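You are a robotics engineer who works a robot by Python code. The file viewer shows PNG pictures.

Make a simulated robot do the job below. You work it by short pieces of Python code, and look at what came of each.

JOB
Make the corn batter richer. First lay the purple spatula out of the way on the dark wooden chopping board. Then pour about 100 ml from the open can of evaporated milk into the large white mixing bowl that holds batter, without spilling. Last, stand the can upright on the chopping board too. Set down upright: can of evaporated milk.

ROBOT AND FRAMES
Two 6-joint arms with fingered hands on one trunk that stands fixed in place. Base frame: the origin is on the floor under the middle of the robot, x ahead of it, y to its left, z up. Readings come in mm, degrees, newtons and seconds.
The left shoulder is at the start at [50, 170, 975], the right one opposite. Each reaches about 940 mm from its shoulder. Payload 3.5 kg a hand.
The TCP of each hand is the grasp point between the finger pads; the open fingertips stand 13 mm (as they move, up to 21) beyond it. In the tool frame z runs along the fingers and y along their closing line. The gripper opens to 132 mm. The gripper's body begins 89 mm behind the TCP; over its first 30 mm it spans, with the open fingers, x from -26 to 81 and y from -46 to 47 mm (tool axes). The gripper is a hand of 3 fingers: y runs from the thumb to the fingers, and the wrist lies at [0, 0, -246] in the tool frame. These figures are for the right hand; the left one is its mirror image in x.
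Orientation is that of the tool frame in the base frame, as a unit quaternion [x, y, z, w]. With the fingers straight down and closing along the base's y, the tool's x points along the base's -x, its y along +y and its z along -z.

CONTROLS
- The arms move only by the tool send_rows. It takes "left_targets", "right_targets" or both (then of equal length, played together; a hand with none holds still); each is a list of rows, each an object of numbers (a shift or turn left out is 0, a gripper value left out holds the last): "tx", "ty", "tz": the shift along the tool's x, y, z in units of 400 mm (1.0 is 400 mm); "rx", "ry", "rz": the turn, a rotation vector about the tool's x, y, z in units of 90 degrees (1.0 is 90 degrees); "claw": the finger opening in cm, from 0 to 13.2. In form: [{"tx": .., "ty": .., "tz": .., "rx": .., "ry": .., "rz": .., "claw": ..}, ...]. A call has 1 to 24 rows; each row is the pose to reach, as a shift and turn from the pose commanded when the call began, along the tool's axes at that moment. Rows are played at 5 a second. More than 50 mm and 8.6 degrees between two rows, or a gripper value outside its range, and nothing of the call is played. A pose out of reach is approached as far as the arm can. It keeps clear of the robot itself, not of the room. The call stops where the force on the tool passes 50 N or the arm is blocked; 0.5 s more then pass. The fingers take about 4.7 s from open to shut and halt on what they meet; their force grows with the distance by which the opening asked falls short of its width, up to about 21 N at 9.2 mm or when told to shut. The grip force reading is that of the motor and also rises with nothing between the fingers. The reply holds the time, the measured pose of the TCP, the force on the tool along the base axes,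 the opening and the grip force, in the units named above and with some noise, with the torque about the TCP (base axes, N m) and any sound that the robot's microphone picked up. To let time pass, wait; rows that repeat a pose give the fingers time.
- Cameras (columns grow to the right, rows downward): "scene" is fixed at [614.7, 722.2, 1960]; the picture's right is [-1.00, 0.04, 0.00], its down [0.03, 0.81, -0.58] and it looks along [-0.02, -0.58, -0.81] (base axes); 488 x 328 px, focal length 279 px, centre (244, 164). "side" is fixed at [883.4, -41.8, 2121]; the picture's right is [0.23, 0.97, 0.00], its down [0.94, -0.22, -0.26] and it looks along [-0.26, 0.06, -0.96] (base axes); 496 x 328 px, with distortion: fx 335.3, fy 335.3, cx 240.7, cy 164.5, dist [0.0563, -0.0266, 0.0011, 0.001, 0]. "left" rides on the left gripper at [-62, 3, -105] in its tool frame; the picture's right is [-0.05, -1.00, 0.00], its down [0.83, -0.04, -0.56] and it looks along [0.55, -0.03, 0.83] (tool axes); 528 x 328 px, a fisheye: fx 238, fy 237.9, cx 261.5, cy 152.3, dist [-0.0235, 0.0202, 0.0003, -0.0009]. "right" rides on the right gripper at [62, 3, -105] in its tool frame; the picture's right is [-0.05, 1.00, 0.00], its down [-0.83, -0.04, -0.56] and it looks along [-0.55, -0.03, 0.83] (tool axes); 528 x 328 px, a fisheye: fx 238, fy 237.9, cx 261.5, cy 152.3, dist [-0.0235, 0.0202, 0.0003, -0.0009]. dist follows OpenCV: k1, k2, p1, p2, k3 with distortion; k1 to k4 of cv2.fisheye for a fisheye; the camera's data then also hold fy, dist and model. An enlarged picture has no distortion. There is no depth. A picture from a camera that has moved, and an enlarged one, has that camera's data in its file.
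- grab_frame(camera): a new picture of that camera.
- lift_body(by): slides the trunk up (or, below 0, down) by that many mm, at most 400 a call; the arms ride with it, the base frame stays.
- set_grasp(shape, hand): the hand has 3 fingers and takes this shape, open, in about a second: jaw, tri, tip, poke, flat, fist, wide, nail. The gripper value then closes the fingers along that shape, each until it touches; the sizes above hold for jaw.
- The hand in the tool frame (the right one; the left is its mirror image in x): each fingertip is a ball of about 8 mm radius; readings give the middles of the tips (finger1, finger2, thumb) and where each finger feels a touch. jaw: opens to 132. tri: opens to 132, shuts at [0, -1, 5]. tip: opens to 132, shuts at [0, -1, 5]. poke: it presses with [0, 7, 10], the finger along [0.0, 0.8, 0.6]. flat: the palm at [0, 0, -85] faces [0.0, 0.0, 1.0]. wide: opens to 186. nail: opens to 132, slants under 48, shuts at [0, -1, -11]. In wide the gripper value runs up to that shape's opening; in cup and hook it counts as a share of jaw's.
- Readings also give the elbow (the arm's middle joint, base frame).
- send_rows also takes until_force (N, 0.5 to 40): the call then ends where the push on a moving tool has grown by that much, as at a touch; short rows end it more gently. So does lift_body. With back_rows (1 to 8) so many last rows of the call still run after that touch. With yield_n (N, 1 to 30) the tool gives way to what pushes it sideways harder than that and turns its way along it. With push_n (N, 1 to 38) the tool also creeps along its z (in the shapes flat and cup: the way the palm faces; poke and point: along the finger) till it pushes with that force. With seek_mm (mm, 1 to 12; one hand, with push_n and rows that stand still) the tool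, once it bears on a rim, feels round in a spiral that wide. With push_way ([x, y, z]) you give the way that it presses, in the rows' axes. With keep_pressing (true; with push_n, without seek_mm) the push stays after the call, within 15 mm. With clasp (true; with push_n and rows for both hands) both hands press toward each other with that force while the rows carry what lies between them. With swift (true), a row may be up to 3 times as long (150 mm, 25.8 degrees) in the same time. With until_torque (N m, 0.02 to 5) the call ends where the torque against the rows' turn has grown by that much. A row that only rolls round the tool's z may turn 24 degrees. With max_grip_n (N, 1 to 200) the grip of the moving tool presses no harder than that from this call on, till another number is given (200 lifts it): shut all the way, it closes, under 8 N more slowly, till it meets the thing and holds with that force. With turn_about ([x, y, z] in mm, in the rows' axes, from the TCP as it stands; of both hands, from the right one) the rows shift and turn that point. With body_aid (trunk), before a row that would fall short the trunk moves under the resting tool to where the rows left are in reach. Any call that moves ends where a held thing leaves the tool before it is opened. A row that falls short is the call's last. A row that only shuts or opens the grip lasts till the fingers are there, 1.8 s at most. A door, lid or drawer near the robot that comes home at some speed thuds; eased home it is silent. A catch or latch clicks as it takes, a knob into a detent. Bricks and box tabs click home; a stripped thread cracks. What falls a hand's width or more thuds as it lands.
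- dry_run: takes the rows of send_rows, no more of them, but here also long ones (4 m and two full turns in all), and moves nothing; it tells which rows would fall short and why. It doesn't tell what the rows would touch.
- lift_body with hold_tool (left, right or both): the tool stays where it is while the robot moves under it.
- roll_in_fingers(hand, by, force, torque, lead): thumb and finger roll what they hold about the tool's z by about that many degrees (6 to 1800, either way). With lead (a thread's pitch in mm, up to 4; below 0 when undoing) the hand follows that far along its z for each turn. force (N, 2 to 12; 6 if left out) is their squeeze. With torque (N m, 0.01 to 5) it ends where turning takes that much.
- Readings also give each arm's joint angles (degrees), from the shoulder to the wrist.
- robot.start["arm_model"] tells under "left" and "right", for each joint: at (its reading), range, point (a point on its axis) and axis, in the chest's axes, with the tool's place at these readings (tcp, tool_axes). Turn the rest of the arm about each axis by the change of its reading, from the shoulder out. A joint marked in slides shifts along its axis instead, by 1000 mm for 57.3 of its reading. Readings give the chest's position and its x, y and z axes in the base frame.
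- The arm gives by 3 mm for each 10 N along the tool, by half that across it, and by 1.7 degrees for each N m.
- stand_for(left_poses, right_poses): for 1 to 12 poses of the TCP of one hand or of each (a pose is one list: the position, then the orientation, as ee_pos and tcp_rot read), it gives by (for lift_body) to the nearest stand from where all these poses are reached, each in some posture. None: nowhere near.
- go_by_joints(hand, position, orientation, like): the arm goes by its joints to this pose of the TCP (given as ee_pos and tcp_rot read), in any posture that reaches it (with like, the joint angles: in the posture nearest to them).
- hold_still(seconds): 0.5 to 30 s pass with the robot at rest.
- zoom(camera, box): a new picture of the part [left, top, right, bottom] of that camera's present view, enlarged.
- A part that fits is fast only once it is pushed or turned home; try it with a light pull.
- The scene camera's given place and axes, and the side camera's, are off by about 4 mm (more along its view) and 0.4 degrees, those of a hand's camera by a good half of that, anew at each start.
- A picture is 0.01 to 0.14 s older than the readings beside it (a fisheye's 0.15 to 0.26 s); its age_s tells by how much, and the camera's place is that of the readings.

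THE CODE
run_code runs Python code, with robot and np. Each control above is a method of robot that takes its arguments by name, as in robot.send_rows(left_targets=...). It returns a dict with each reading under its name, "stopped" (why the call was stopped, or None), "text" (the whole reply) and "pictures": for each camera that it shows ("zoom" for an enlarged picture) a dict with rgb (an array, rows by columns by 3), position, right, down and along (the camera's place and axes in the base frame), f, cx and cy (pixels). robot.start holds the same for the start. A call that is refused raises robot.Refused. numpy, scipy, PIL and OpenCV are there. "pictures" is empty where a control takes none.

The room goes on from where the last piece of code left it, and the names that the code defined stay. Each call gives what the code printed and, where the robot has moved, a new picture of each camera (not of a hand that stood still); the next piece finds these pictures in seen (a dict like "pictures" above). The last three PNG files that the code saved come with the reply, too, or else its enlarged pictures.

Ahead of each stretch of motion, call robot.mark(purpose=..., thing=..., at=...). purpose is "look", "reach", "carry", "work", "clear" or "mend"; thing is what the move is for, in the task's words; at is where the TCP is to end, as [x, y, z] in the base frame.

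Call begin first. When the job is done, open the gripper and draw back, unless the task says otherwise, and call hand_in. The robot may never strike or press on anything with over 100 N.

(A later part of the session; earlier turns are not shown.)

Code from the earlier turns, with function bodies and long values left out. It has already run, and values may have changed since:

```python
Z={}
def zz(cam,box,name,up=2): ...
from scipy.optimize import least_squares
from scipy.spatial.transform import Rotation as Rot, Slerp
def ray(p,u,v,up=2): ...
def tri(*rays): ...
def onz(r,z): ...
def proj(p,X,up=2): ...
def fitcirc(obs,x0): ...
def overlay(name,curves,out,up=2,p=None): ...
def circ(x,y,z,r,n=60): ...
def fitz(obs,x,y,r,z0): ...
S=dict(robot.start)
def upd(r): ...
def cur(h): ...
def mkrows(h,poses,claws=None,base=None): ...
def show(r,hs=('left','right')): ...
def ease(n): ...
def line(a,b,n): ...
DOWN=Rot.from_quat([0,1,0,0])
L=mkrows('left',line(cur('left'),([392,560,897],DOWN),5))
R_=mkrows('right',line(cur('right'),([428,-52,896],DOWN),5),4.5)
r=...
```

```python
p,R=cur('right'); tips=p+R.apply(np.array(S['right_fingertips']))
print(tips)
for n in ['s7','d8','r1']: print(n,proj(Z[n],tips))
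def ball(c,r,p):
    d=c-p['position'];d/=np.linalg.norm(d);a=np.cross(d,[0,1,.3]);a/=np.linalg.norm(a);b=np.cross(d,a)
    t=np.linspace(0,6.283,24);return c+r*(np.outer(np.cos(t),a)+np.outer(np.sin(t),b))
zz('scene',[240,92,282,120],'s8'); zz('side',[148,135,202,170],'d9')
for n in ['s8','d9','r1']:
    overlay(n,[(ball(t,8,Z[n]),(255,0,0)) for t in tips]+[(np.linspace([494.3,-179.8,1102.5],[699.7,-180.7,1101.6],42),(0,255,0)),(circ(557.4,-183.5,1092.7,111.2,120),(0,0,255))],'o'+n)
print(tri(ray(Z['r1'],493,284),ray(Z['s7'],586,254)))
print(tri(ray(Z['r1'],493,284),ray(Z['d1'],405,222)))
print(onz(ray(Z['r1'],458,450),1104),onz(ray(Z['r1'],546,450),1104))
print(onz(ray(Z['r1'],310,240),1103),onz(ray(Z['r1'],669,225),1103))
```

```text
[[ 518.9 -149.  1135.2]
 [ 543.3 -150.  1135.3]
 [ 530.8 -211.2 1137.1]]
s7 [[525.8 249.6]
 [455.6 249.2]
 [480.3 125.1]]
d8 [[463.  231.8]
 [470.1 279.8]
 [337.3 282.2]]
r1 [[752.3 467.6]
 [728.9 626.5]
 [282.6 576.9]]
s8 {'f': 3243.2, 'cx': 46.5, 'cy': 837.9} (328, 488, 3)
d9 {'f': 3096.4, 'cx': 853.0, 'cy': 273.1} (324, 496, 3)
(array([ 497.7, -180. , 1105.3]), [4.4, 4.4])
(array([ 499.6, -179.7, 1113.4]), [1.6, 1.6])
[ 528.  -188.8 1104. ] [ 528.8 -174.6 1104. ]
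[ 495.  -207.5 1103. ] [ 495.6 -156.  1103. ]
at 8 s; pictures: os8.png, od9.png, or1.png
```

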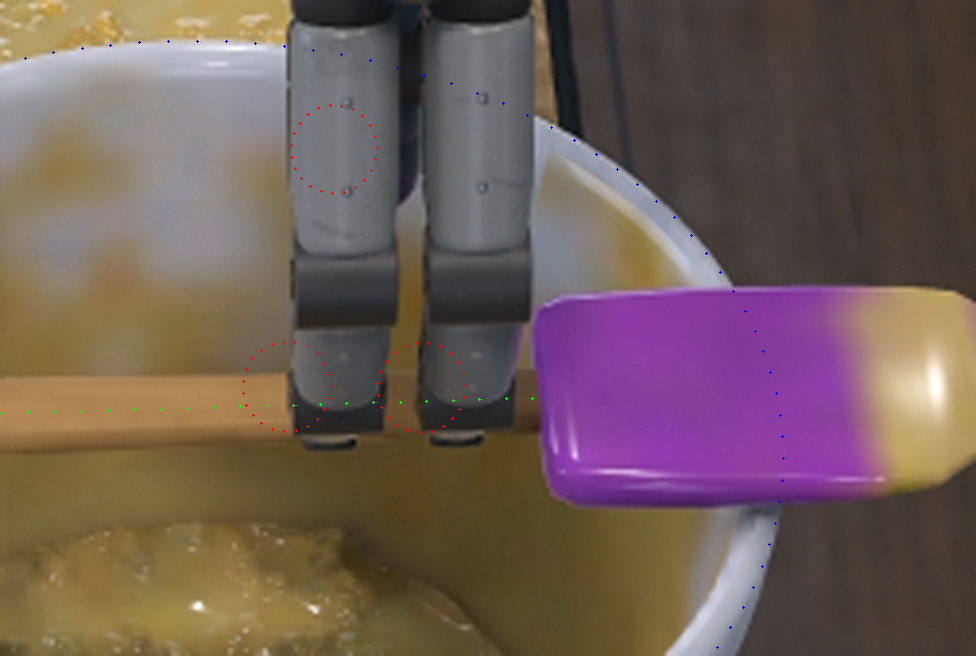

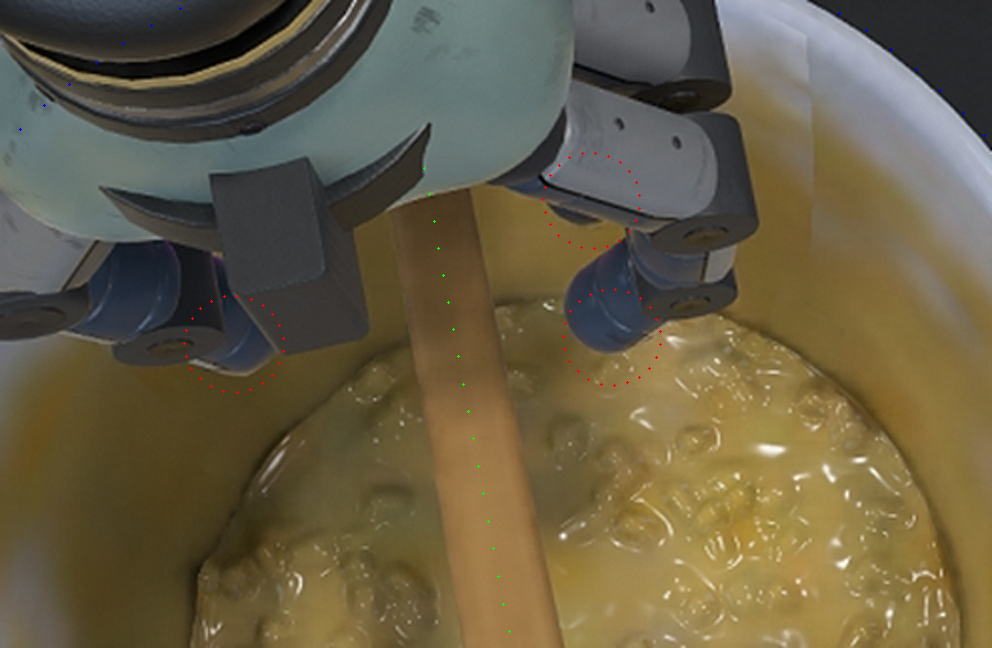

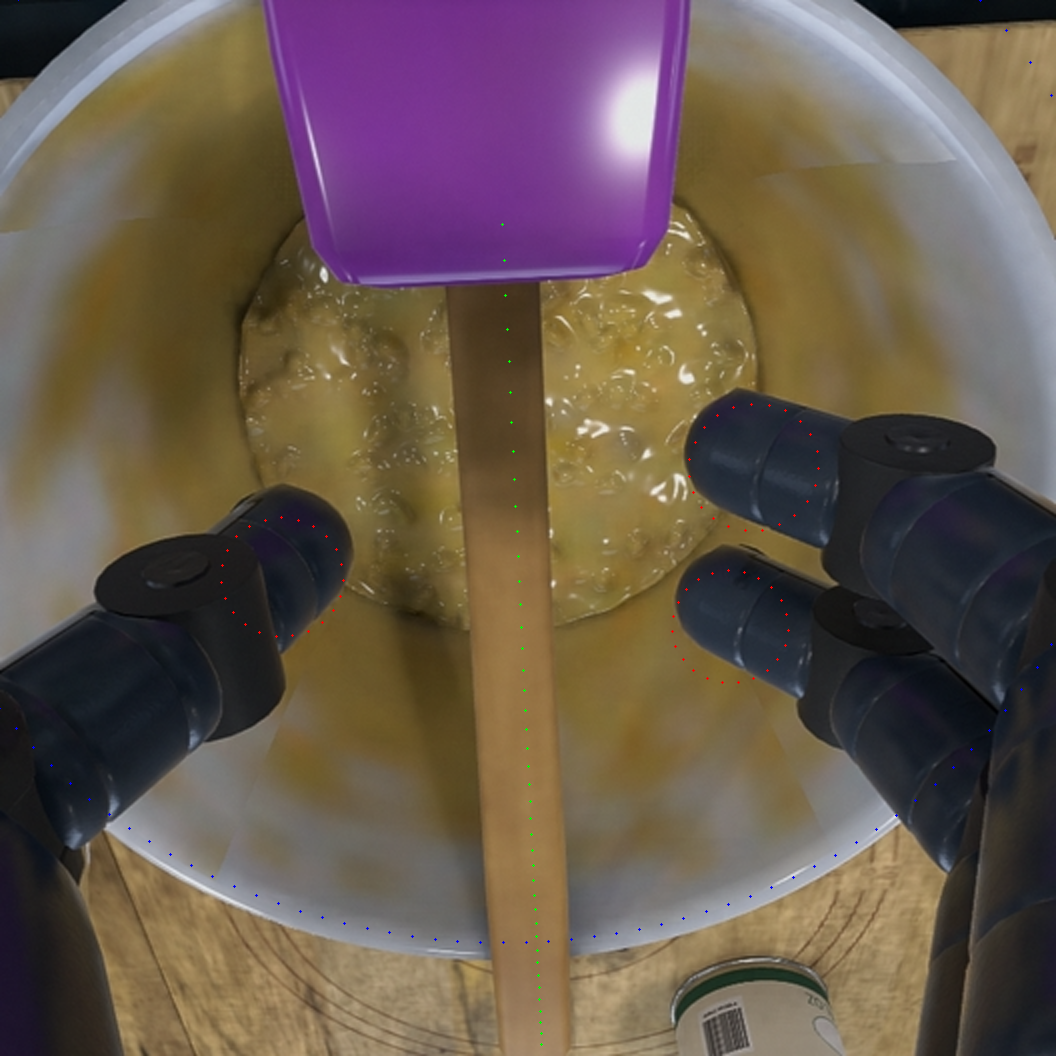

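```python
OFF=np.array([7.4,-1.2,1.5])
robot.mark(purpose='reach',thing='purple spatula',at=[532,-181,1106.5])
ps=line(cur('right'),([532,-181.3,1106.5],DOWN),5); ps+=[ps[-1]]
r=upd(robot.send_rows(right_targets=mkrows('right',ps,[4,3.6,3.2,3,3,0]),max_grip_n=12)); print(r['text'])
zz('right',[150,50,380,220],'r2')
zz('scene',[215,88,295,142],'s9');
```

```text
t: 10.6
left_ee_pos: [391.1, 557.8, 1146.2]
left_tcp_rot: [0.0, 1.0, 0.0, 0.0]
left_ft_force: [-0.3, -0.2, -0.2]
left_torque: [-0.02, 0.01, 0.0]
left_finger_gap: 131.9
left_finger_force: 0.1
left_shape: jaw
left_fingertips: [[-12.0, 73.7, 4.4], [11.5, 73.7, 4.7], [1.0, -75.5, 3.6]]
left_joint angles: [48.7, 108.4, 0.0, 7.2, 0.0, -108.4, 41.3]
left_elbow: [326.5, 488.3, 1362.9]
right_ee_pos: [531.0, -179.1, 1107.8]
right_tcp_rot: [-0.004, 1.0, 0.004, 0.0]
right_ft_force: [-0.4, 0.0, -0.2]
right_torque: [0.0, -0.03, -0.02]
right_finger_gap: 10.7
right_finger_force: 12.3
right_shape: jaw
right_fingertips: [[12.1, 12.2, 5.5], [-11.6, 13.1, 6.3], [0.5, -11.7, 2.1]]
right_touch: [[11.2, 6.9, 2.1], [-11.9, 8.1, 1.7], [0.1, -5.8, -1.1]]
right_joint angles: [1.4, 105.4, 0.0, 4.6, 0.4, -105.4, -91.8]
right_elbow: [434.8, -180.0, 1323.1]
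right joints allow a turn about the tool's z of: [260.0, -80.0]
trunk travel left (down, up): [-708.0, 2.0]
chest position: [-1.1, 0.6, 1219.7]
chest axes: [[1.0, 0.0, 0.0], [0.0, 1.0, -0.0004], [0.0, 0.0004, 1.0]]
r2 {'f': 464.0, 'cx': 254.2, 'cy': 307.1} (528, 528, 3)
s9 {'f': 1695.4, 'cx': 177.2, 'cy': 461.6} (328, 488, 3)
at 11 s; pictures: scene, right, side, r2.png, s9.png
```

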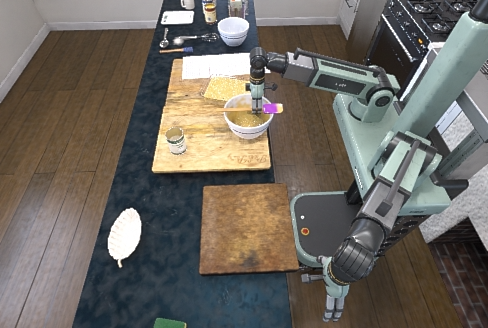

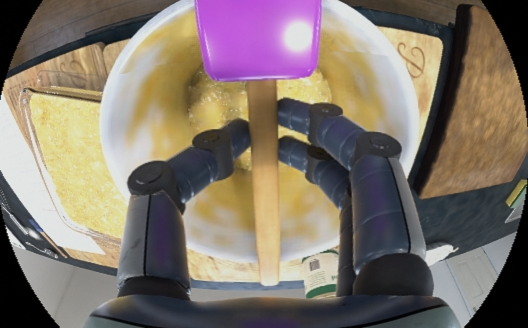

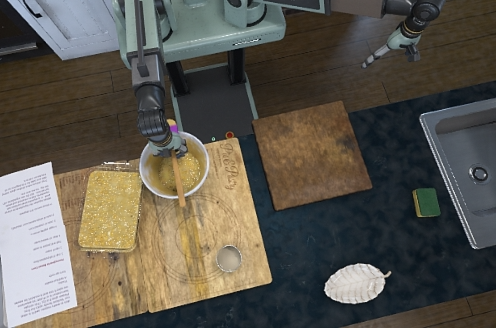

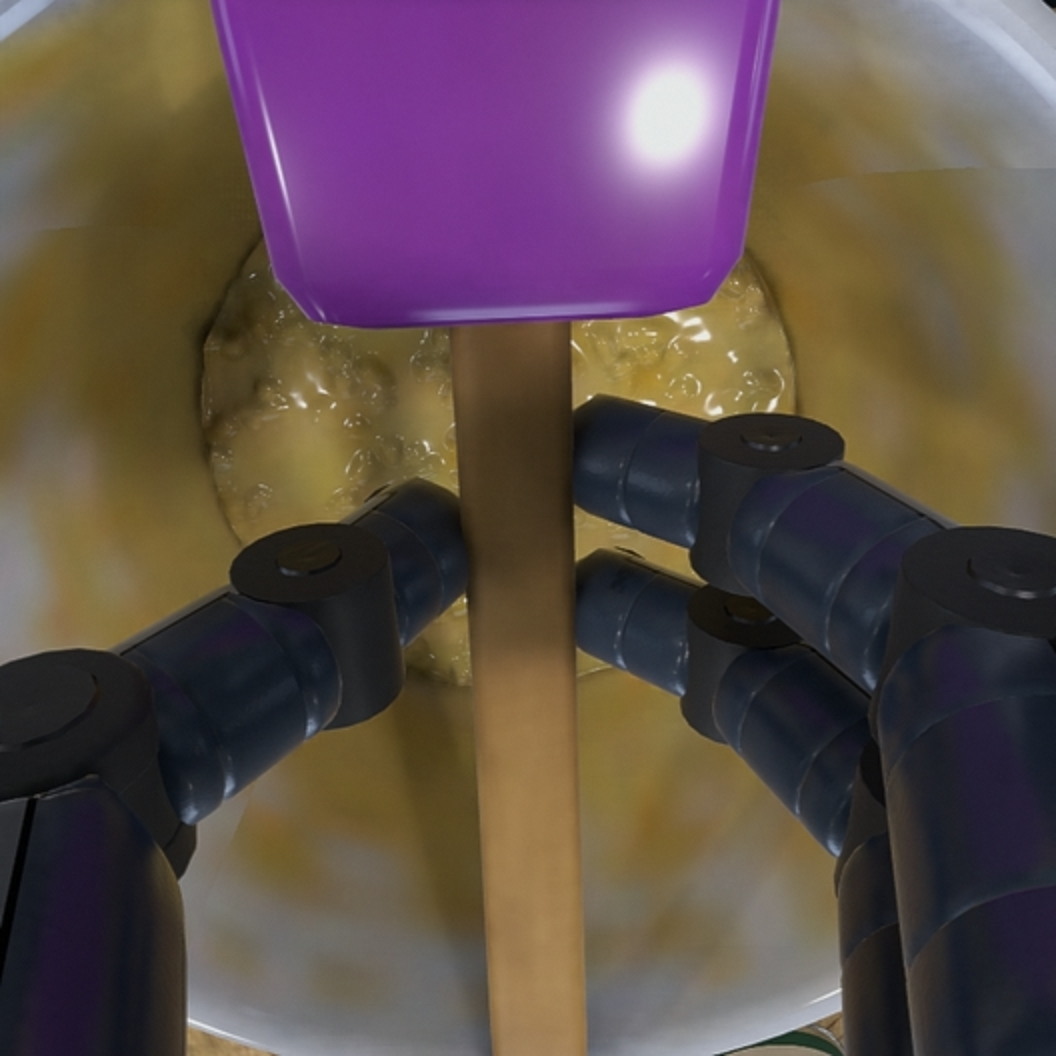

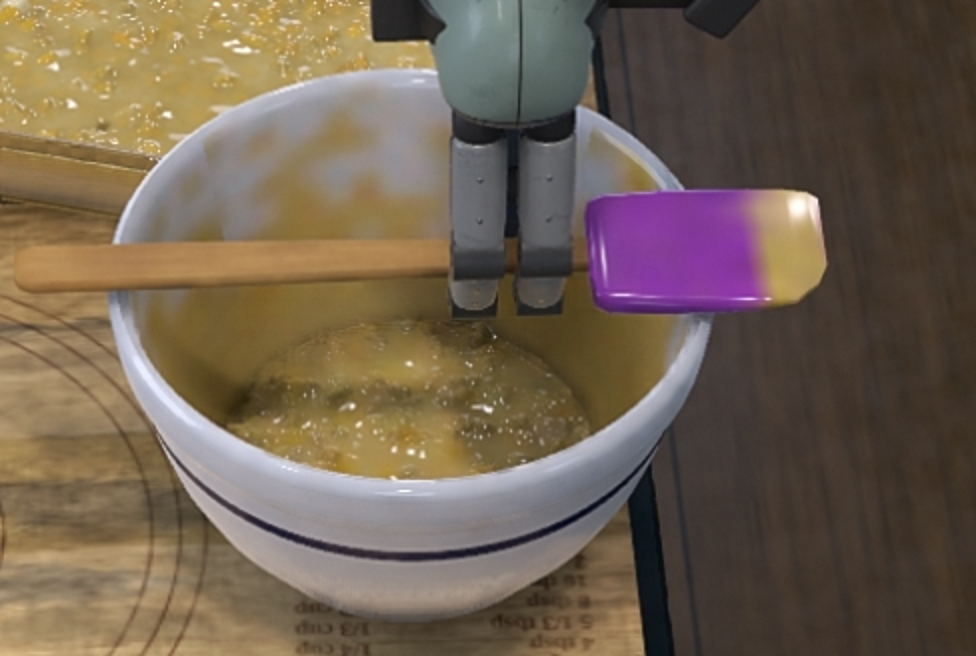

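```python
from scipy.interpolate import BSpline
def bez(P,n,timing=None):
    P=np.array(P,float);k=min(3,len(P)-1)
    kn=np.r_[[0]*k,np.linspace(0,1,len(P)-k+1),[1]*k]
    sp=BSpline(kn,P,k);u=np.linspace(0,1,600);X=sp(u)
    s=np.r_[0,np.cumsum(np.linalg.norm(np.diff(X[:,:3],axis=0),axis=1))]
    e=ease(n) if timing is None else timing
    return sp(np.interp(e*s[-1],s,u))
def path(P,R0,R1,n):
    sl=Slerp([0,1],Rot.concatenate([R0,R1]))
    return [(x,sl(e)) for x,e in zip(bez(P,n),ease(n))]
def run(h,ps,claws=None,**kw):
    rows=mkrows(h,ps,claws)
    d=robot.dry_run(**{h+'_targets':rows})['text']
    if not d.startswith('every row'): print(d); raise SystemExit('not in reach')
    r=upd(robot.send_rows(**{h+'_targets':rows},**kw)); show(r,[h]); return r
p,R=cur('right')
Rpl=Rot.from_euler('x',9,degrees=True)*DOWN
robot.mark(purpose='carry',thing='purple spatula',at=[563,195,964])
ps=path([p,p+[0,0,45],[536,-130,1160],[552,40,1150],[563,195,1070],[563,195,978]],R,Rpl,20)
print(np.array([q[0] for q in ps]))
r=run('right',ps)
zz('right',[100,0,430,300],'r3')
zz('scene',[185,165,310,250],'s10');
```

```text
[[ 531.  -179.1 1110.8]
 [ 531.1 -178.4 1119.8]
 [ 531.4 -174.8 1134.1]
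 [ 532.7 -161.8 1149. ]
 [ 535.1 -137.9 1155.6]
 [ 537.9 -108.8 1156.5]
 [ 541.   -76.  1155.5]
 [ 544.3  -40.7 1152.1]
 [ 547.5   -3.8 1146. ]
 [ 550.7   33.4 1136.8]
 [ 553.6   69.8 1124.9]
 [ 556.3  104.2 1110. ]
 [ 558.6  134.6 1091.7]
 [ 560.4  159.3 1070.2]
 [ 561.7  177.  1046.8]
 [ 562.5  187.5 1024.1]
 [ 562.8  192.7 1004.7]
 [ 563.   194.5  990. ]
 [ 563.   195.   981. ]
 [ 563.   195.   978. ]]
t 15.0 stopped None chest [-1.0, 1.1, 1219.7]
{'right_ee_pos': [565.1, 194.5, 976.5], 'right_tcp_rot': [-0.001, 0.997, 0.076, -0.002], 'right_ft_force': [-0.3, -0.5, -0.4], 'right_torque': [0.02, -0.02, -0.01], 'right_finger_gap': 0.0, 'right_finger_force': 11.7, 'right_shape': 'jaw', 'right_fingertips': [[12.7, 4.1, 4.5], [-11.8, 2.7, 4.1], [0.0, -2.5, 1.8]], 'right_joint angles': [-32.4, 90.1, 0.0, 10.8, 7.5, -85.4, -58.0], 'right_elbow': [480.5, 104.3, 1220.1], "right joints allow a turn about the tool's z of": [230.0, -110.0]}
r3 {'f': 257.6, 'cx': 255.3, 'cy': 269.1} (528, 528, 3)
s10 {'f': 1077.1, 'cx': 230.5, 'cy': -3.9} (328, 488, 3)
at 15 s; pictures: scene, right, side, r3.png, s10.png
```

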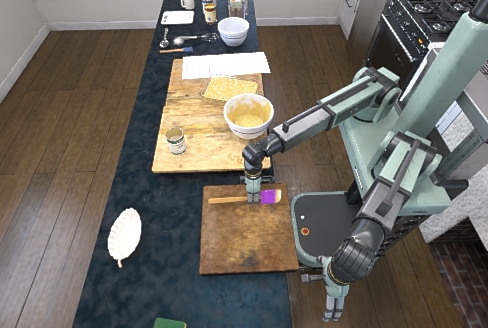

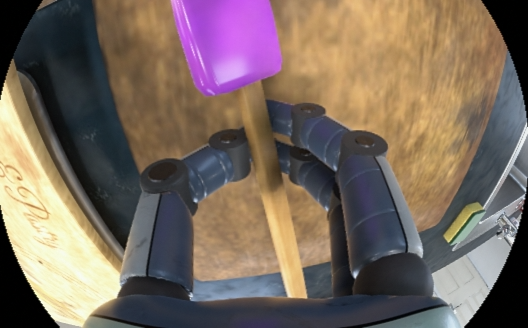

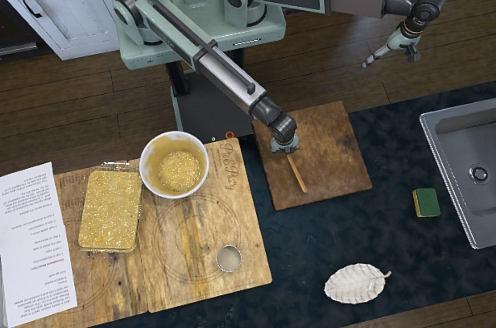

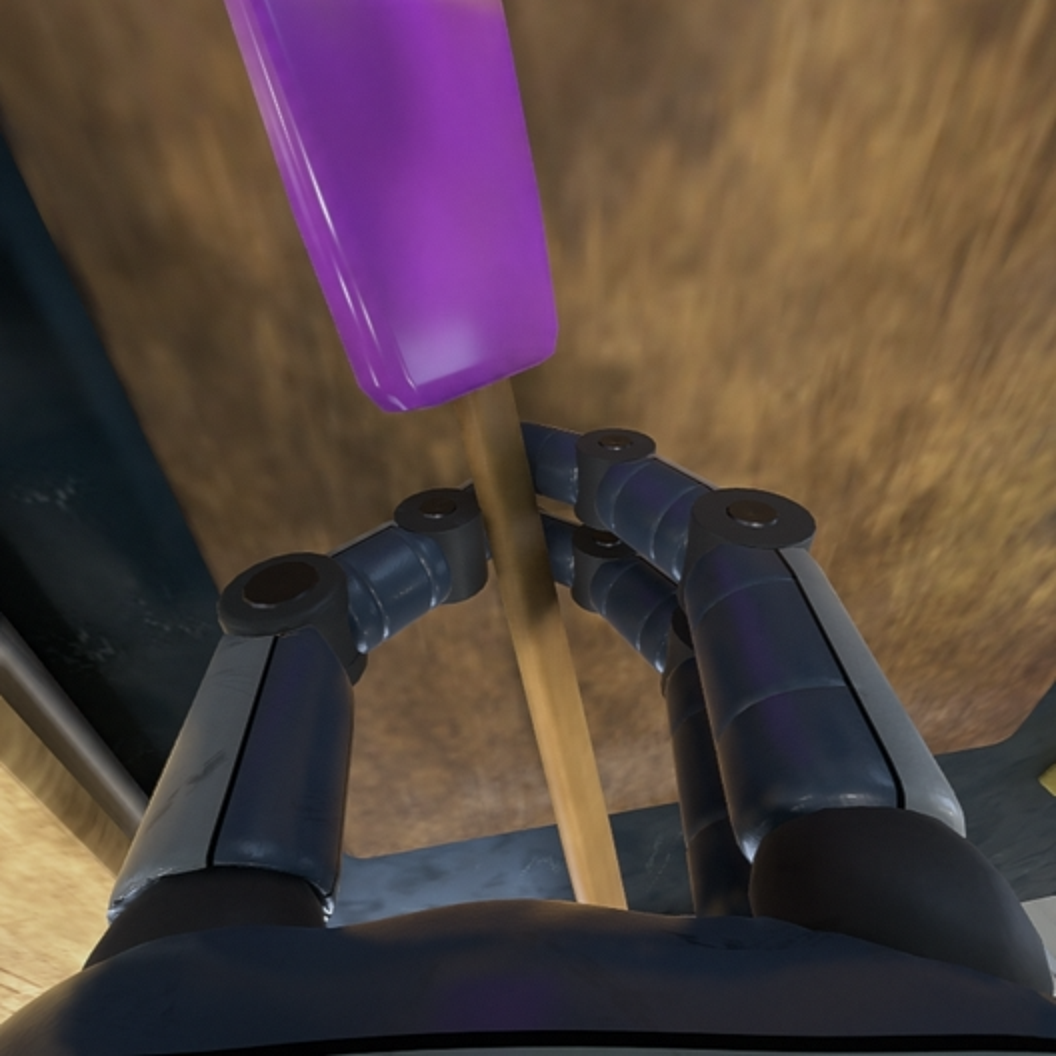

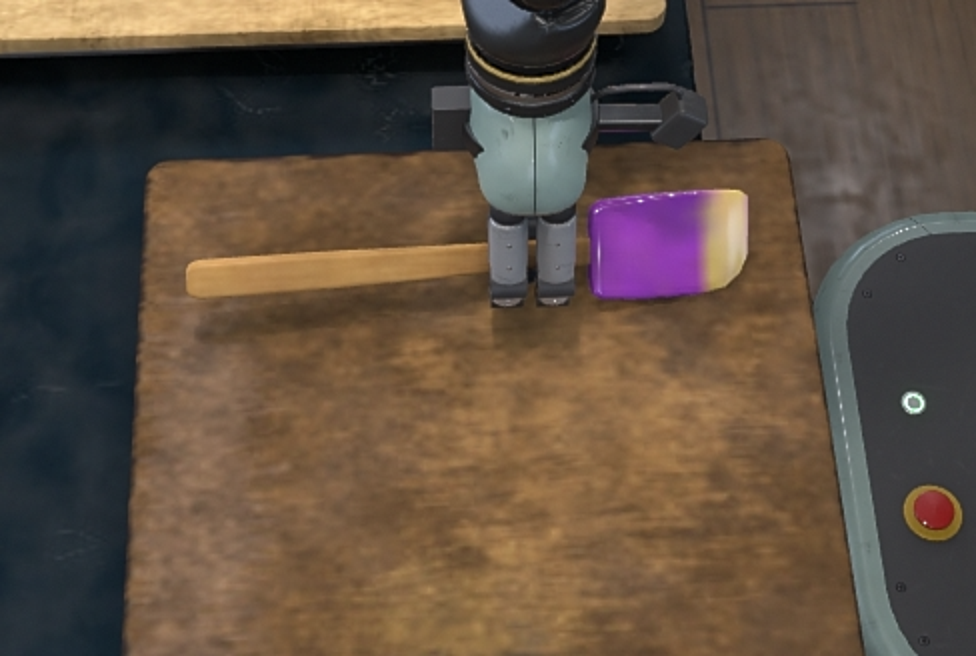

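```python
p,R=cur('right')
ps=[(p+[0,0,-2.5*i],R) for i in range(1,9)]
r=run('right',ps,until_force=2.5)
```

```text
t 16.5 stopped stopped in row 5 (right hand): the force on the tool changed by as much as was asked; the commanded pose now lies on the row's line, as far along as the tool got chest [-1.1, 1.1, 1219.7]
{'right_ee_pos': [563.4, 193.9, 968.4], 'right_tcp_rot': [-0.001, 0.997, 0.076, -0.002], 'right_ft_force': [0.3, 0.0, -0.1], 'right_torque': [0.0, 0.01, -0.02], 'right_finger_gap': 0.0, 'right_finger_force': 11.7, 'right_shape': 'jaw', 'right_fingertips': [[12.7, 4.1, 4.5], [-11.8, 2.7, 4.1], [0.0, -2.5, 1.8]], 'right_joint angles': [-32.3, 89.2, 0.0, 10.8, 7.4, -84.6, -58.2], 'right_elbow': [481.6, 101.8, 1216.2], "right joints allow a turn about the tool's z of": [230.0, -110.0]}
{'stopped in row 5 (right hand)': "the force on the tool changed by as much as was asked; the commanded pose now lies on the row's line, as far along as the tool got"}
at 16 s; pictures: scene, right, side
```

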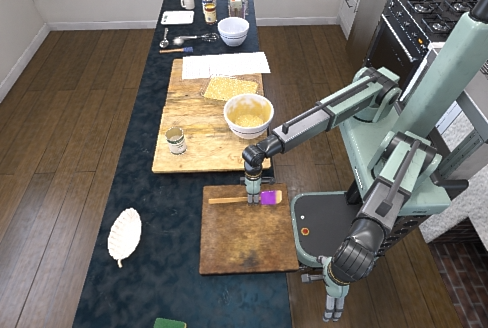

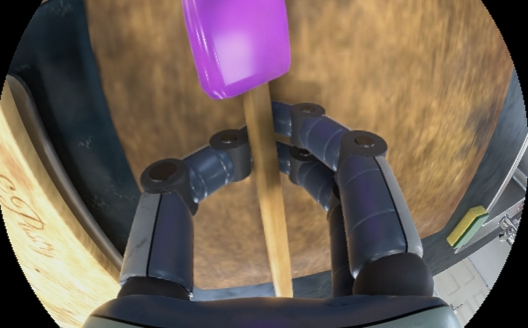

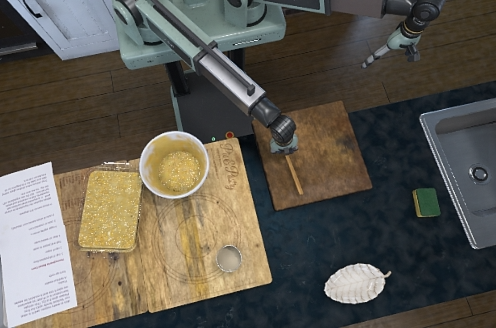

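```python
p,R=cur('right')
robot.mark(purpose='clear',thing='purple spatula',at=list(p))
r=run('right',[(p,R)]*4,[1.2,1.6,2.2,4.5]); print(r['text'][-400:])
zz('right',[100,0,430,300],'r3')
zz('scene',[185,165,310,250],'s10');
```

```text
t 19.1 stopped None chest [-1.1, 1.0, 1219.7]
{'right_ee_pos': [563.8, 196.1, 974.3], 'right_tcp_rot': [-0.001, 0.997, 0.071, 0.001], 'right_ft_force': [0.6, 3.3, 13.4], 'right_mean force': [-0.06, 2.32, 6.41], 'right_torque': [-0.4, -0.03, 0.0], 'right_finger_gap': 51.0, 'right_finger_force': 0.1, 'right_shape': 'jaw', 'right_fingertips': [[12.0, 29.8, 4.8], [-12.2, 30.0, 5.4], [0.9, -37.0, 4.0]], 'right_touch': [None, None, [1.6, -41.6, 13.1]], 'right_joint angles': [-32.6, 89.8, 0.0, 10.9, 7.0, -85.2, -57.9], 'right_elbow': [480.6, 107.0, 1217.5], "right joints allow a turn about the tool's z of": [230.0, -110.0]}
 [-12.2, 30.0, 5.4], [0.9, -37.0, 4.0]]
right_touch: [-, -, [1.6, -41.6, 13.1]]
right_joint angles: [-32.6, 89.8, 0.0, 10.9, 7.0, -85.2, -57.9]
right_elbow: [480.6, 107.0, 1217.5]
right joints allow a turn about the tool's z of: [230.0, -110.0]
trunk travel left (down, up): [-706.0, 4.0]
chest position: [-1.1, 1.0, 1219.7]
chest axes: [[1.0, 0.0, 0.0007], [0.0, 1.0, -0.001], [-0.0007, 0.001, 1.0]]
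r3 {'f': 257.6, 'cx': 255.3, 'cy': 269.1} (528, 528, 3)
s10 {'f': 1077.1, 'cx': 230.5, 'cy': -3.9} (328, 488, 3)
at 19 s; pictures: scene, right, side, r3.png, s10.png
```

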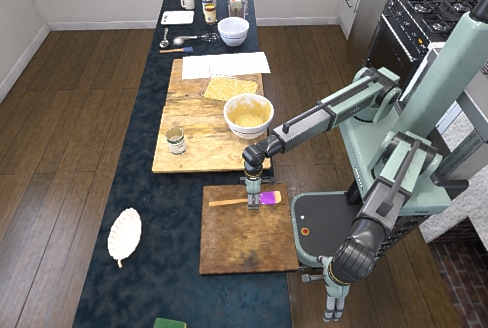

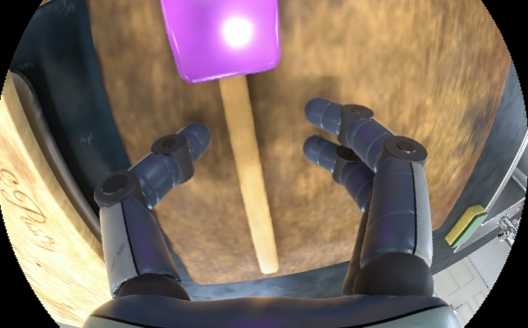

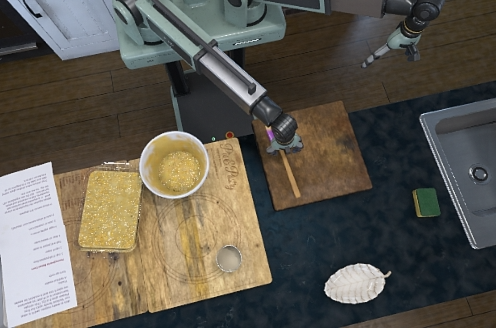

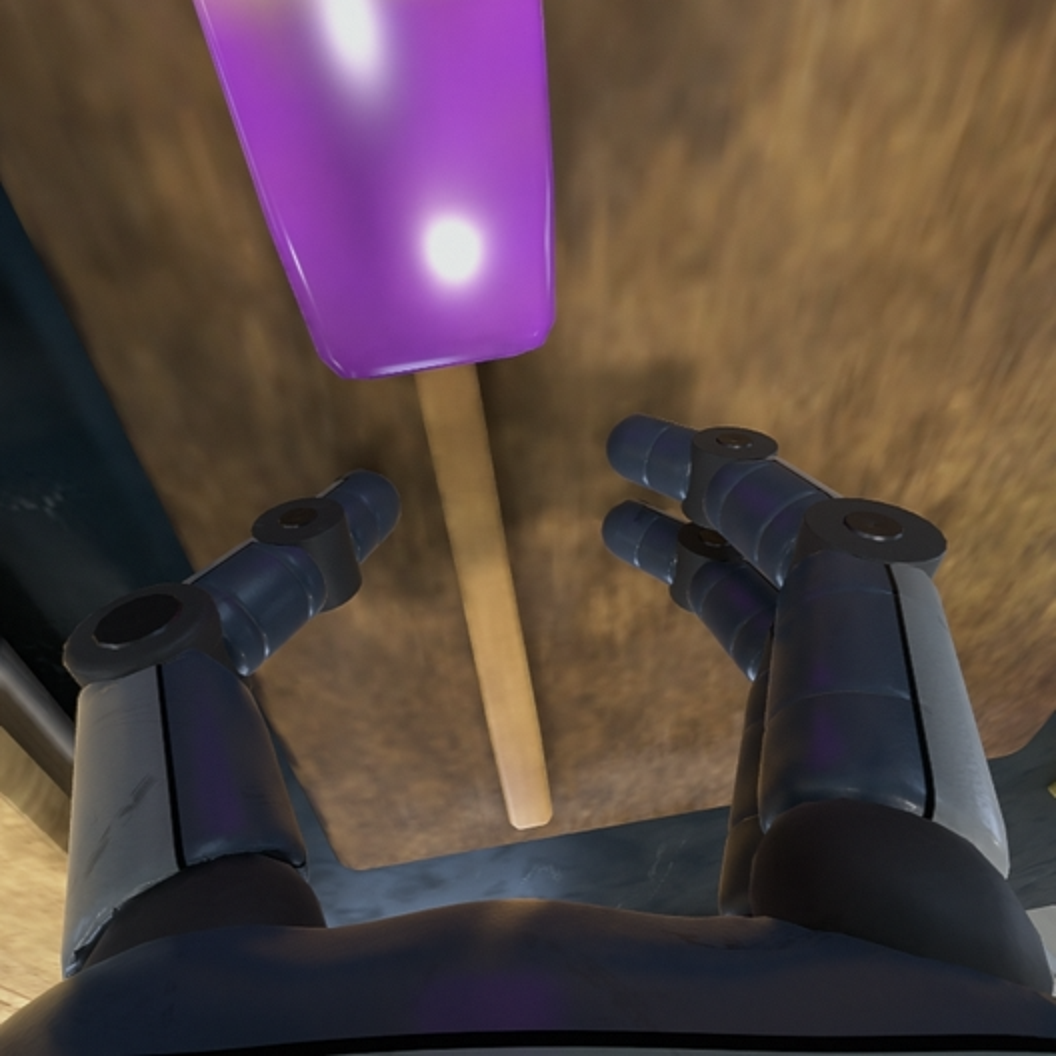

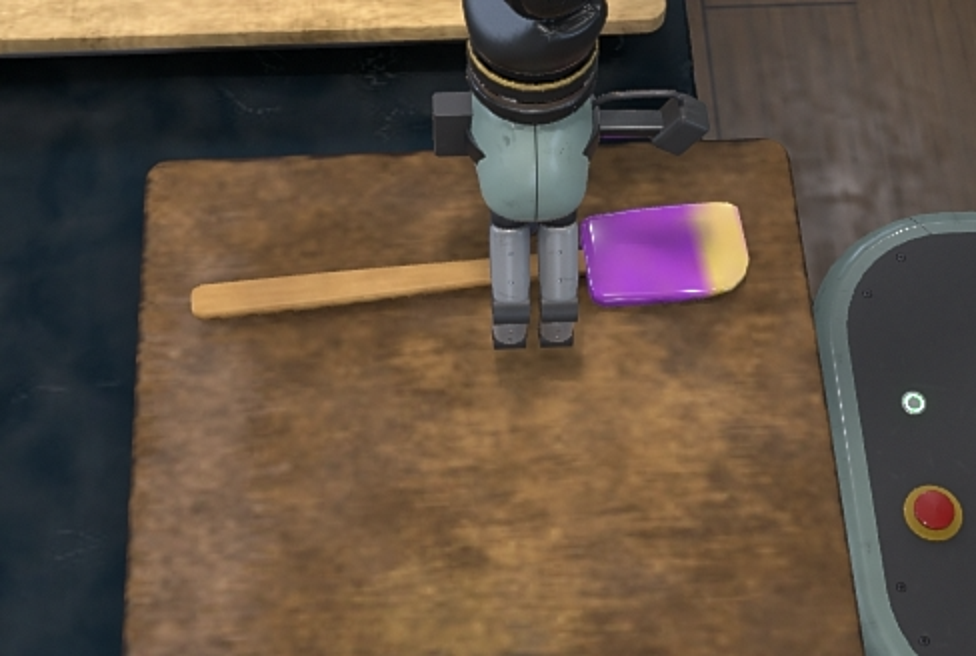

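```python
OFF=np.array([7.4,-1.2,5.0])
p,R=cur('right')
Rpk=Rot.from_euler('z',38,degrees=True)*DOWN
robot.mark(purpose='clear',thing='purple spatula',at=[410,-385,1150])
ps=path([p,p+[0,-3,90],[545,120,1165],[505,-60,1165],[480,-250,1162],[410,-385,1155]],R,Rpk,24)
print(np.array([q[0] for q in ps]))
r=run('right',ps,9)
```

```text
[[ 563.8  196.   977.4]
 [ 563.7  195.5  986.5]
 [ 563.5  194.1 1001.4]
 [ 562.8  190.8 1021.9]
 [ 561.3  184.3 1047. ]
 [ 558.5  172.5 1075.3]
 [ 553.8  153.1 1104.2]
 [ 547.   124.8 1129.8]
 [ 538.4   88.4 1148.6]
 [ 529.1   46.5 1159.2]
 [ 519.8    1.8 1163.5]
 [ 511.2  -44.1 1164.5]
 [ 503.3  -90.1 1164.1]
 [ 495.6 -135.4 1163.5]
 [ 486.8 -178.8 1162.7]
 [ 476.4 -219.4 1161.7]
 [ 465.  -256.6 1160.5]
 [ 453.1 -289.7 1159.3]
 [ 441.5 -318.2 1158.2]
 [ 431.  -342.  1157.1]
 [ 422.2 -360.7 1156.2]
 [ 415.5 -374.2 1155.6]
 [ 411.4 -382.3 1155.1]
 [ 410.  -385.  1155. ]]
t 24.5 stopped None chest [-0.8, 1.5, 1219.6]
{'right_ee_pos': [406.7, -390.2, 1142.5], 'right_tcp_rot': [-0.322, 0.947, 0.007, 0.002], 'right_ft_force': [0.4, 0.1, -0.5], 'right_torque': [0.0, 0.0, -0.01], 'right_finger_gap': 90.0, 'right_finger_force': 0.1, 'right_shape': 'jaw', 'right_fingertips': [[12.5, 52.8, 4.5], [-11.8, 53.1, 4.8], [0.5, -53.6, 3.8]], 'right_joint angles': [31.9, 111.8, 0.0, 2.0, 0.7, -112.4, -159.2], 'right_elbow': [329.0, -343.2, 1352.3], "right joints allow a turn about the tool's z of": [330.0, -10.0]}
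at 25 s; pictures: scene, right, side
```

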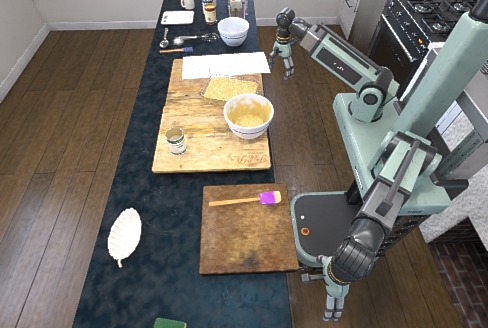

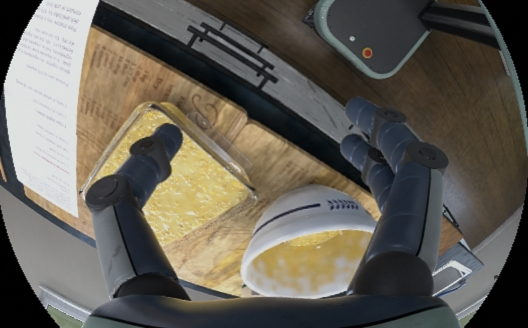

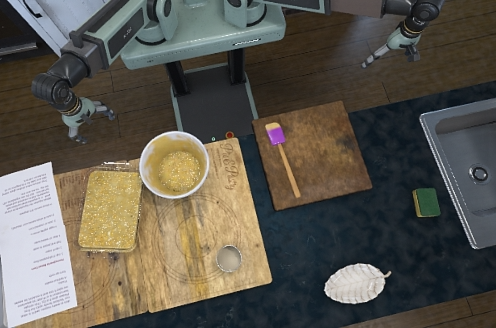

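```python
def side_R(psi,phi):
    a,b=np.radians([psi,phi])
    z=np.array([np.cos(b)*np.cos(a),np.cos(b)*np.sin(a),-np.sin(b)]);y=np.array([-np.sin(a),np.cos(a),0])
    return Rot.from_matrix(np.c_[np.cross(y,z),y,z])
def kin(p,R,sy=171):
    z=R.apply([0,0,1]);W=np.array(p)-246*z;a=W-[49,sy,1220.5];L=np.linalg.norm(a)
    return W,round(L),round(np.degrees(np.arccos(a@z/L)))
CAN=np.array([885.,-79.,1027.]);Rg=side_R(-40,18);zg=Rg.apply([0,0,1])
p,R=cur('left')
pre=CAN-70*zg
ps=path([p,[520,400,1150],pre-110*zg+[0,0,15],pre],R,Rg,24)
for q in ps[::3]+[ps[-1],(CAN,Rg)]: print(q[0],kin(*q))
print(max(np.linalg.norm(a[0]-b[0]) for a,b in zip(ps,ps[1:])))
robot.mark(purpose='reach',thing='can of evaporated milk',at=list(CAN))
r=run('left',ps,11.5)
zz('left',[130,20,400,290],'l1')
zz('scene',[152,112,232,166],'s11')
zz('side',[195,205,295,280],'d10');
```

```text
[ 392.5  556.  1147. ] (array([ 391.3,  556.5, 1393. ]), 544, 108)
[ 421.7  519.  1146.8] (array([ 402.1,  526.6, 1391.8]), 530, 107)
[ 479.3  441.4 1142.6] (array([ 423.4,  465.6, 1380.9]), 503, 101)
[ 555.2  334.6 1132.1] (array([ 454.9,  384.6, 1351. ]), 477, 89)
[ 638.8  215.6 1115.5] (array([ 498.6,  297.1, 1300.5]), 474, 71)
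[ 718.6  103.9 1094.7] (array([ 552.7,  215.9, 1237.6]), 506, 52)
[ 784.1   18.  1072.5] (array([ 607.2,  153.2, 1177.1]), 560, 40)
[ 825.3  -28.3 1053.7] (array([ 646.1,  119.7, 1134.5]), 605, 35)
[ 834.   -36.2 1048.6] (array([ 654.8,  114.2, 1124.6]), 616, 35)
[ 885.  -79. 1027.] (array([ 705.8,   71.4, 1103. ]), 675, 31)
49.05934358791797
t 30.3 stopped None chest [0.2, -0.4, 1219.8]
{'left_ee_pos': [834.6, -36.4, 1047.9], 'left_tcp_rot': [0.277, 0.763, -0.2, 0.55], 'left_ft_force': [1.0, 0.1, 0.7], 'left_torque': [0.03, 0.01, 0.02], 'left_finger_gap': 113.7, 'left_finger_force': 0.0, 'left_shape': 'jaw', 'left_fingertips': [[-12.0, 66.2, 5.2], [11.7, 66.1, 4.4], [-0.9, -66.6, 3.7]], 'left_joint angles': [-5.4, 81.2, 0.0, 11.2, 70.4, -34.9, 11.2], 'left_elbow': [555.2, 122.1, 1142.1], "left joints allow a turn about the tool's z of": [180.0, -160.0]}
l1 {'f': 353.9, 'cx': 254.8, 'cy': 257.0} (528, 528, 3)
s11 {'f': 1695.4, 'cx': 559.9, 'cy': 315.9} (328, 488, 3)
d10 {'f': 1463.7, 'cx': 229.3, 'cy': -176.3} (324, 496, 3)
at 30 s; pictures: scene, left, side, l1.png, s11.png, d10.png
```

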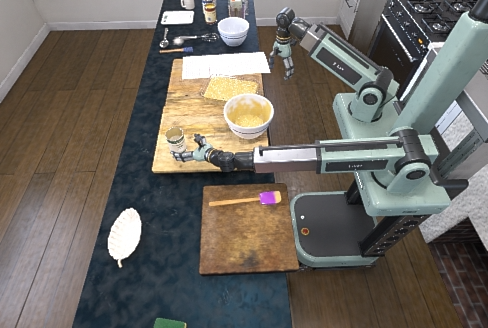

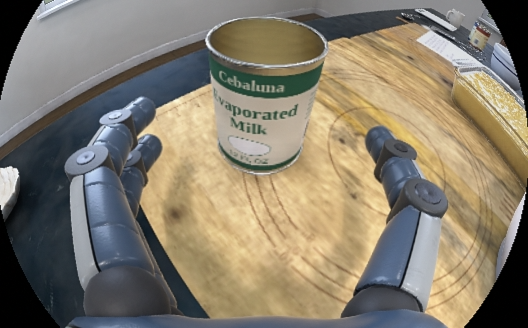

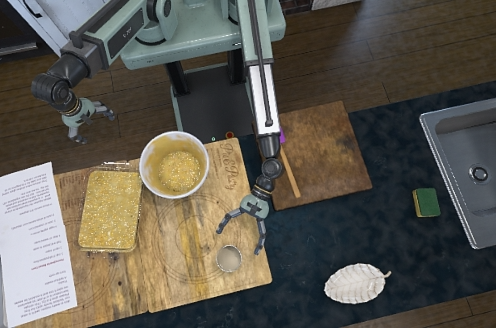

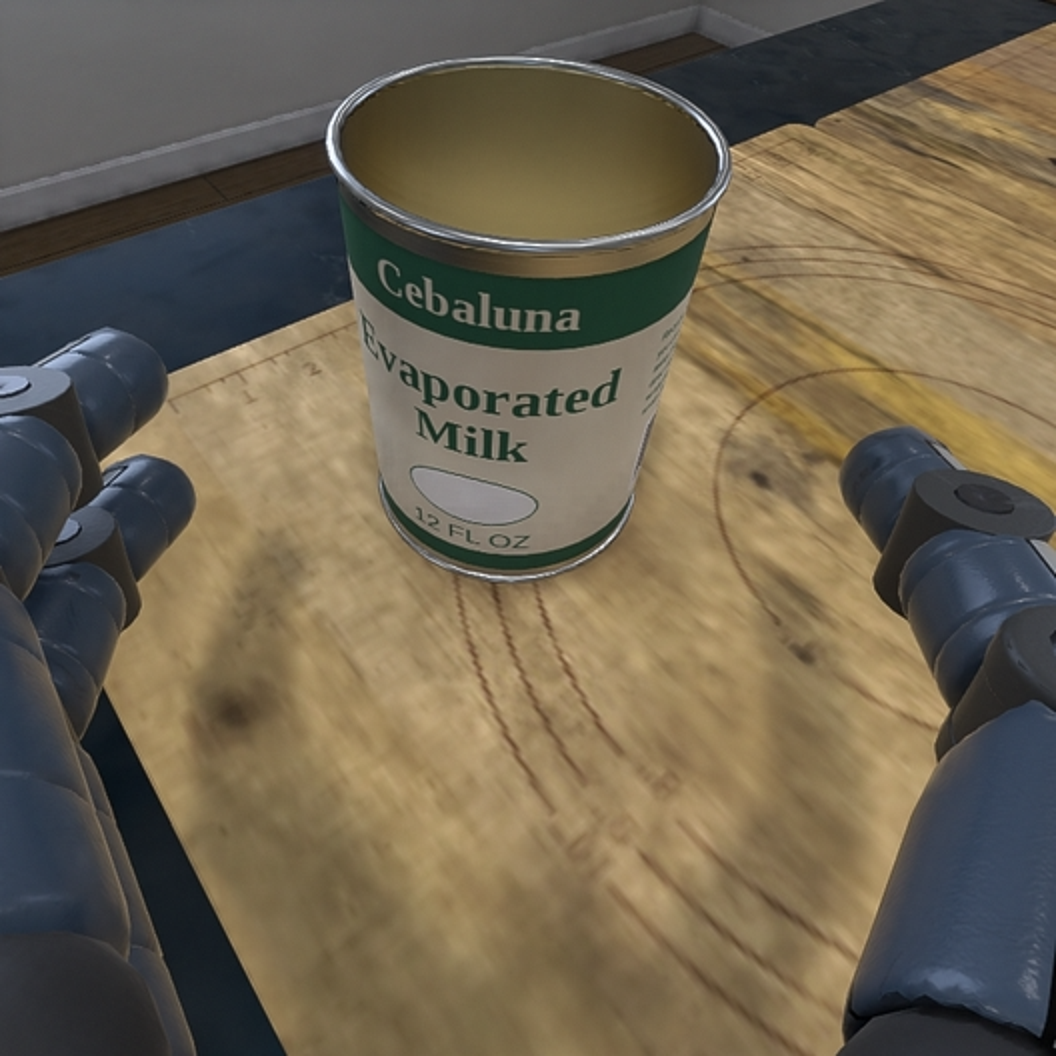

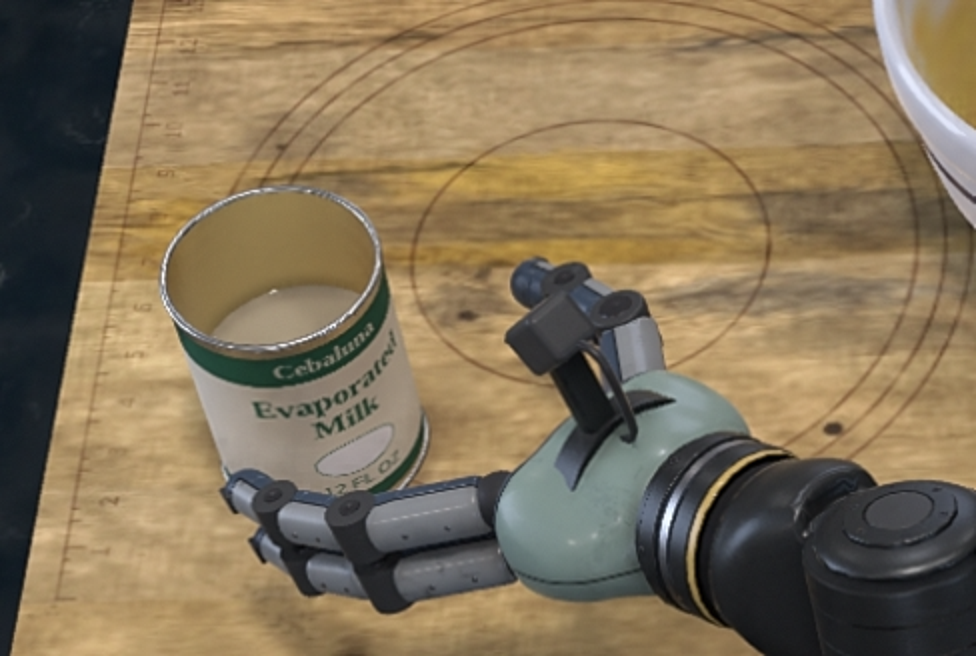

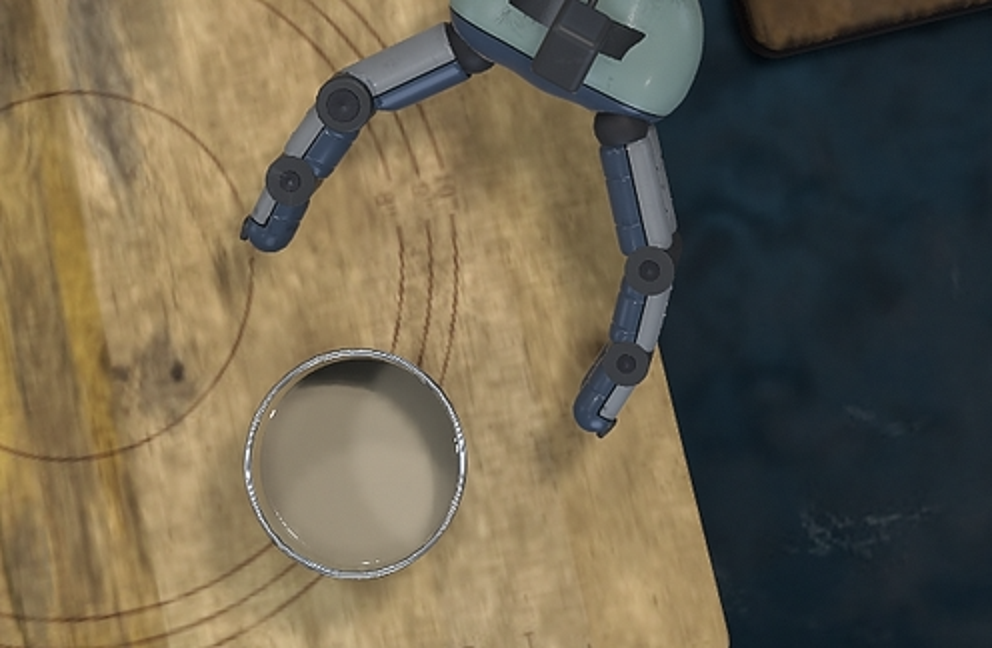

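```python
p,R=cur('left'); tips=p+R.apply(np.array(S['left_fingertips'])); print(tips)
a=tri(ray(Z['s11'],534,284),ray(Z['d10'],270,229))[0];b=tri(ray(Z['s11'],251,493),ray(Z['d10'],596,411))[0]
print(tips[2]-a,tips[0]-b)
print(tips[2]-onz(ray(Z['d10'],270,229),tips[2,2]-4),tips[0]-onz(ray(Z['d10'],596,411),tips[0,2]-4),onz(ray(Z['d10'],355.5,464),1071))
top=[ray(Z['l1'],*q) for q in [(505,56),(326,140),(733,163),(540,256),(400,70),(650,82),(400,222),(670,234)]]
bot=[ray(Z['l1'],*q) for q in [(505,583),(420,555),(600,553),(385,510),(630,515)]]
print(proj(Z['l1'],tips))
def res(x): return [np.linalg.norm(onz(r,x[2])[:2]-x[:2])-39 for r in top]+[np.linalg.norm(onz(r,x[3])[:2]-x[:2])-38.3 for r in bot]
s=least_squares(res,[885,-79,1076,977]);print(s.x,s.fun)
```

```text
[[ 883.8    8.8 1057.6]
 [ 877.4   14.  1035.4]
 [ 794.8  -89.9 1047.6]]
[3.2 1.1 4.8] [3.9 0.6 4.3]
[2.4 0.8 4. ] [2.8 0.2 4. ] [ 879.4  -77.4 1071. ]
[[110.2 380.8]
 [142.1 502.3]
 [871.5 477.1]]
[ 877.9  -76.7 1078.5  980.9] [ 0.2 -0.6 -0.7  1.1  0.3  0.2 -0.2 -0.1  0.2  0.1 -0.3 -0.4  0. ]
at 30 s; pictures: none, as the robot has not moved
```

```python
G=np.array([882.6,-78,1027.])
robot.mark(purpose='reach',thing='can of evaporated milk',at=list(G))
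ps=line(cur('left'),(G,Rg),7);ps+=[ps[-1]]
r=run('left',ps,[11.5,11,10.5,10,9.5,9.2,9.2,0],max_grip_n=16)
zz('left',[130,0,400,270],'l2')
zz('scene',[152,112,232,166],'s12')
zz('side',[195,220,285,280],'d11');
```

```text
t 33.9 stopped None chest [0.3, -0.5, 1219.8]
{'left_ee_pos': [882.4, -77.0, 1026.2], 'left_tcp_rot': [0.276, 0.759, -0.203, 0.554], 'left_ft_force': [0.9, 0.0, 0.3], 'left_torque': [0.04, -0.02, 0.02], 'left_finger_gap': 66.2, 'left_finger_force': 15.5, 'left_shape': 'jaw', 'left_fingertips': [[-12.7, 38.2, 5.3], [11.8, 39.4, 5.5], [0.3, -44.1, 4.4]], 'left_touch': [[-11.6, 33.8, 5.2], [12.3, 33.9, 5.0], [-0.8, -38.4, 4.4]], 'left_joint angles': [-8.4, 79.8, 0.0, 14.4, 72.7, -31.6, 9.6], 'left_elbow': [606.2, 88.7, 1117.2], "left joints allow a turn about the tool's z of": [180.0, -160.0]}
l2 {'f': 341.9, 'cx': 254.7, 'cy': 306.9} (528, 528, 3)
s12 {'f': 1695.4, 'cx': 559.9, 'cy': 315.9} (328, 488, 3)
d11 {'f': 1832.6, 'cx': 251.9, 'cy': -302.5} (324, 496, 3)
at 34 s; pictures: scene, left, side, l2.png, s12.png, d11.png
```

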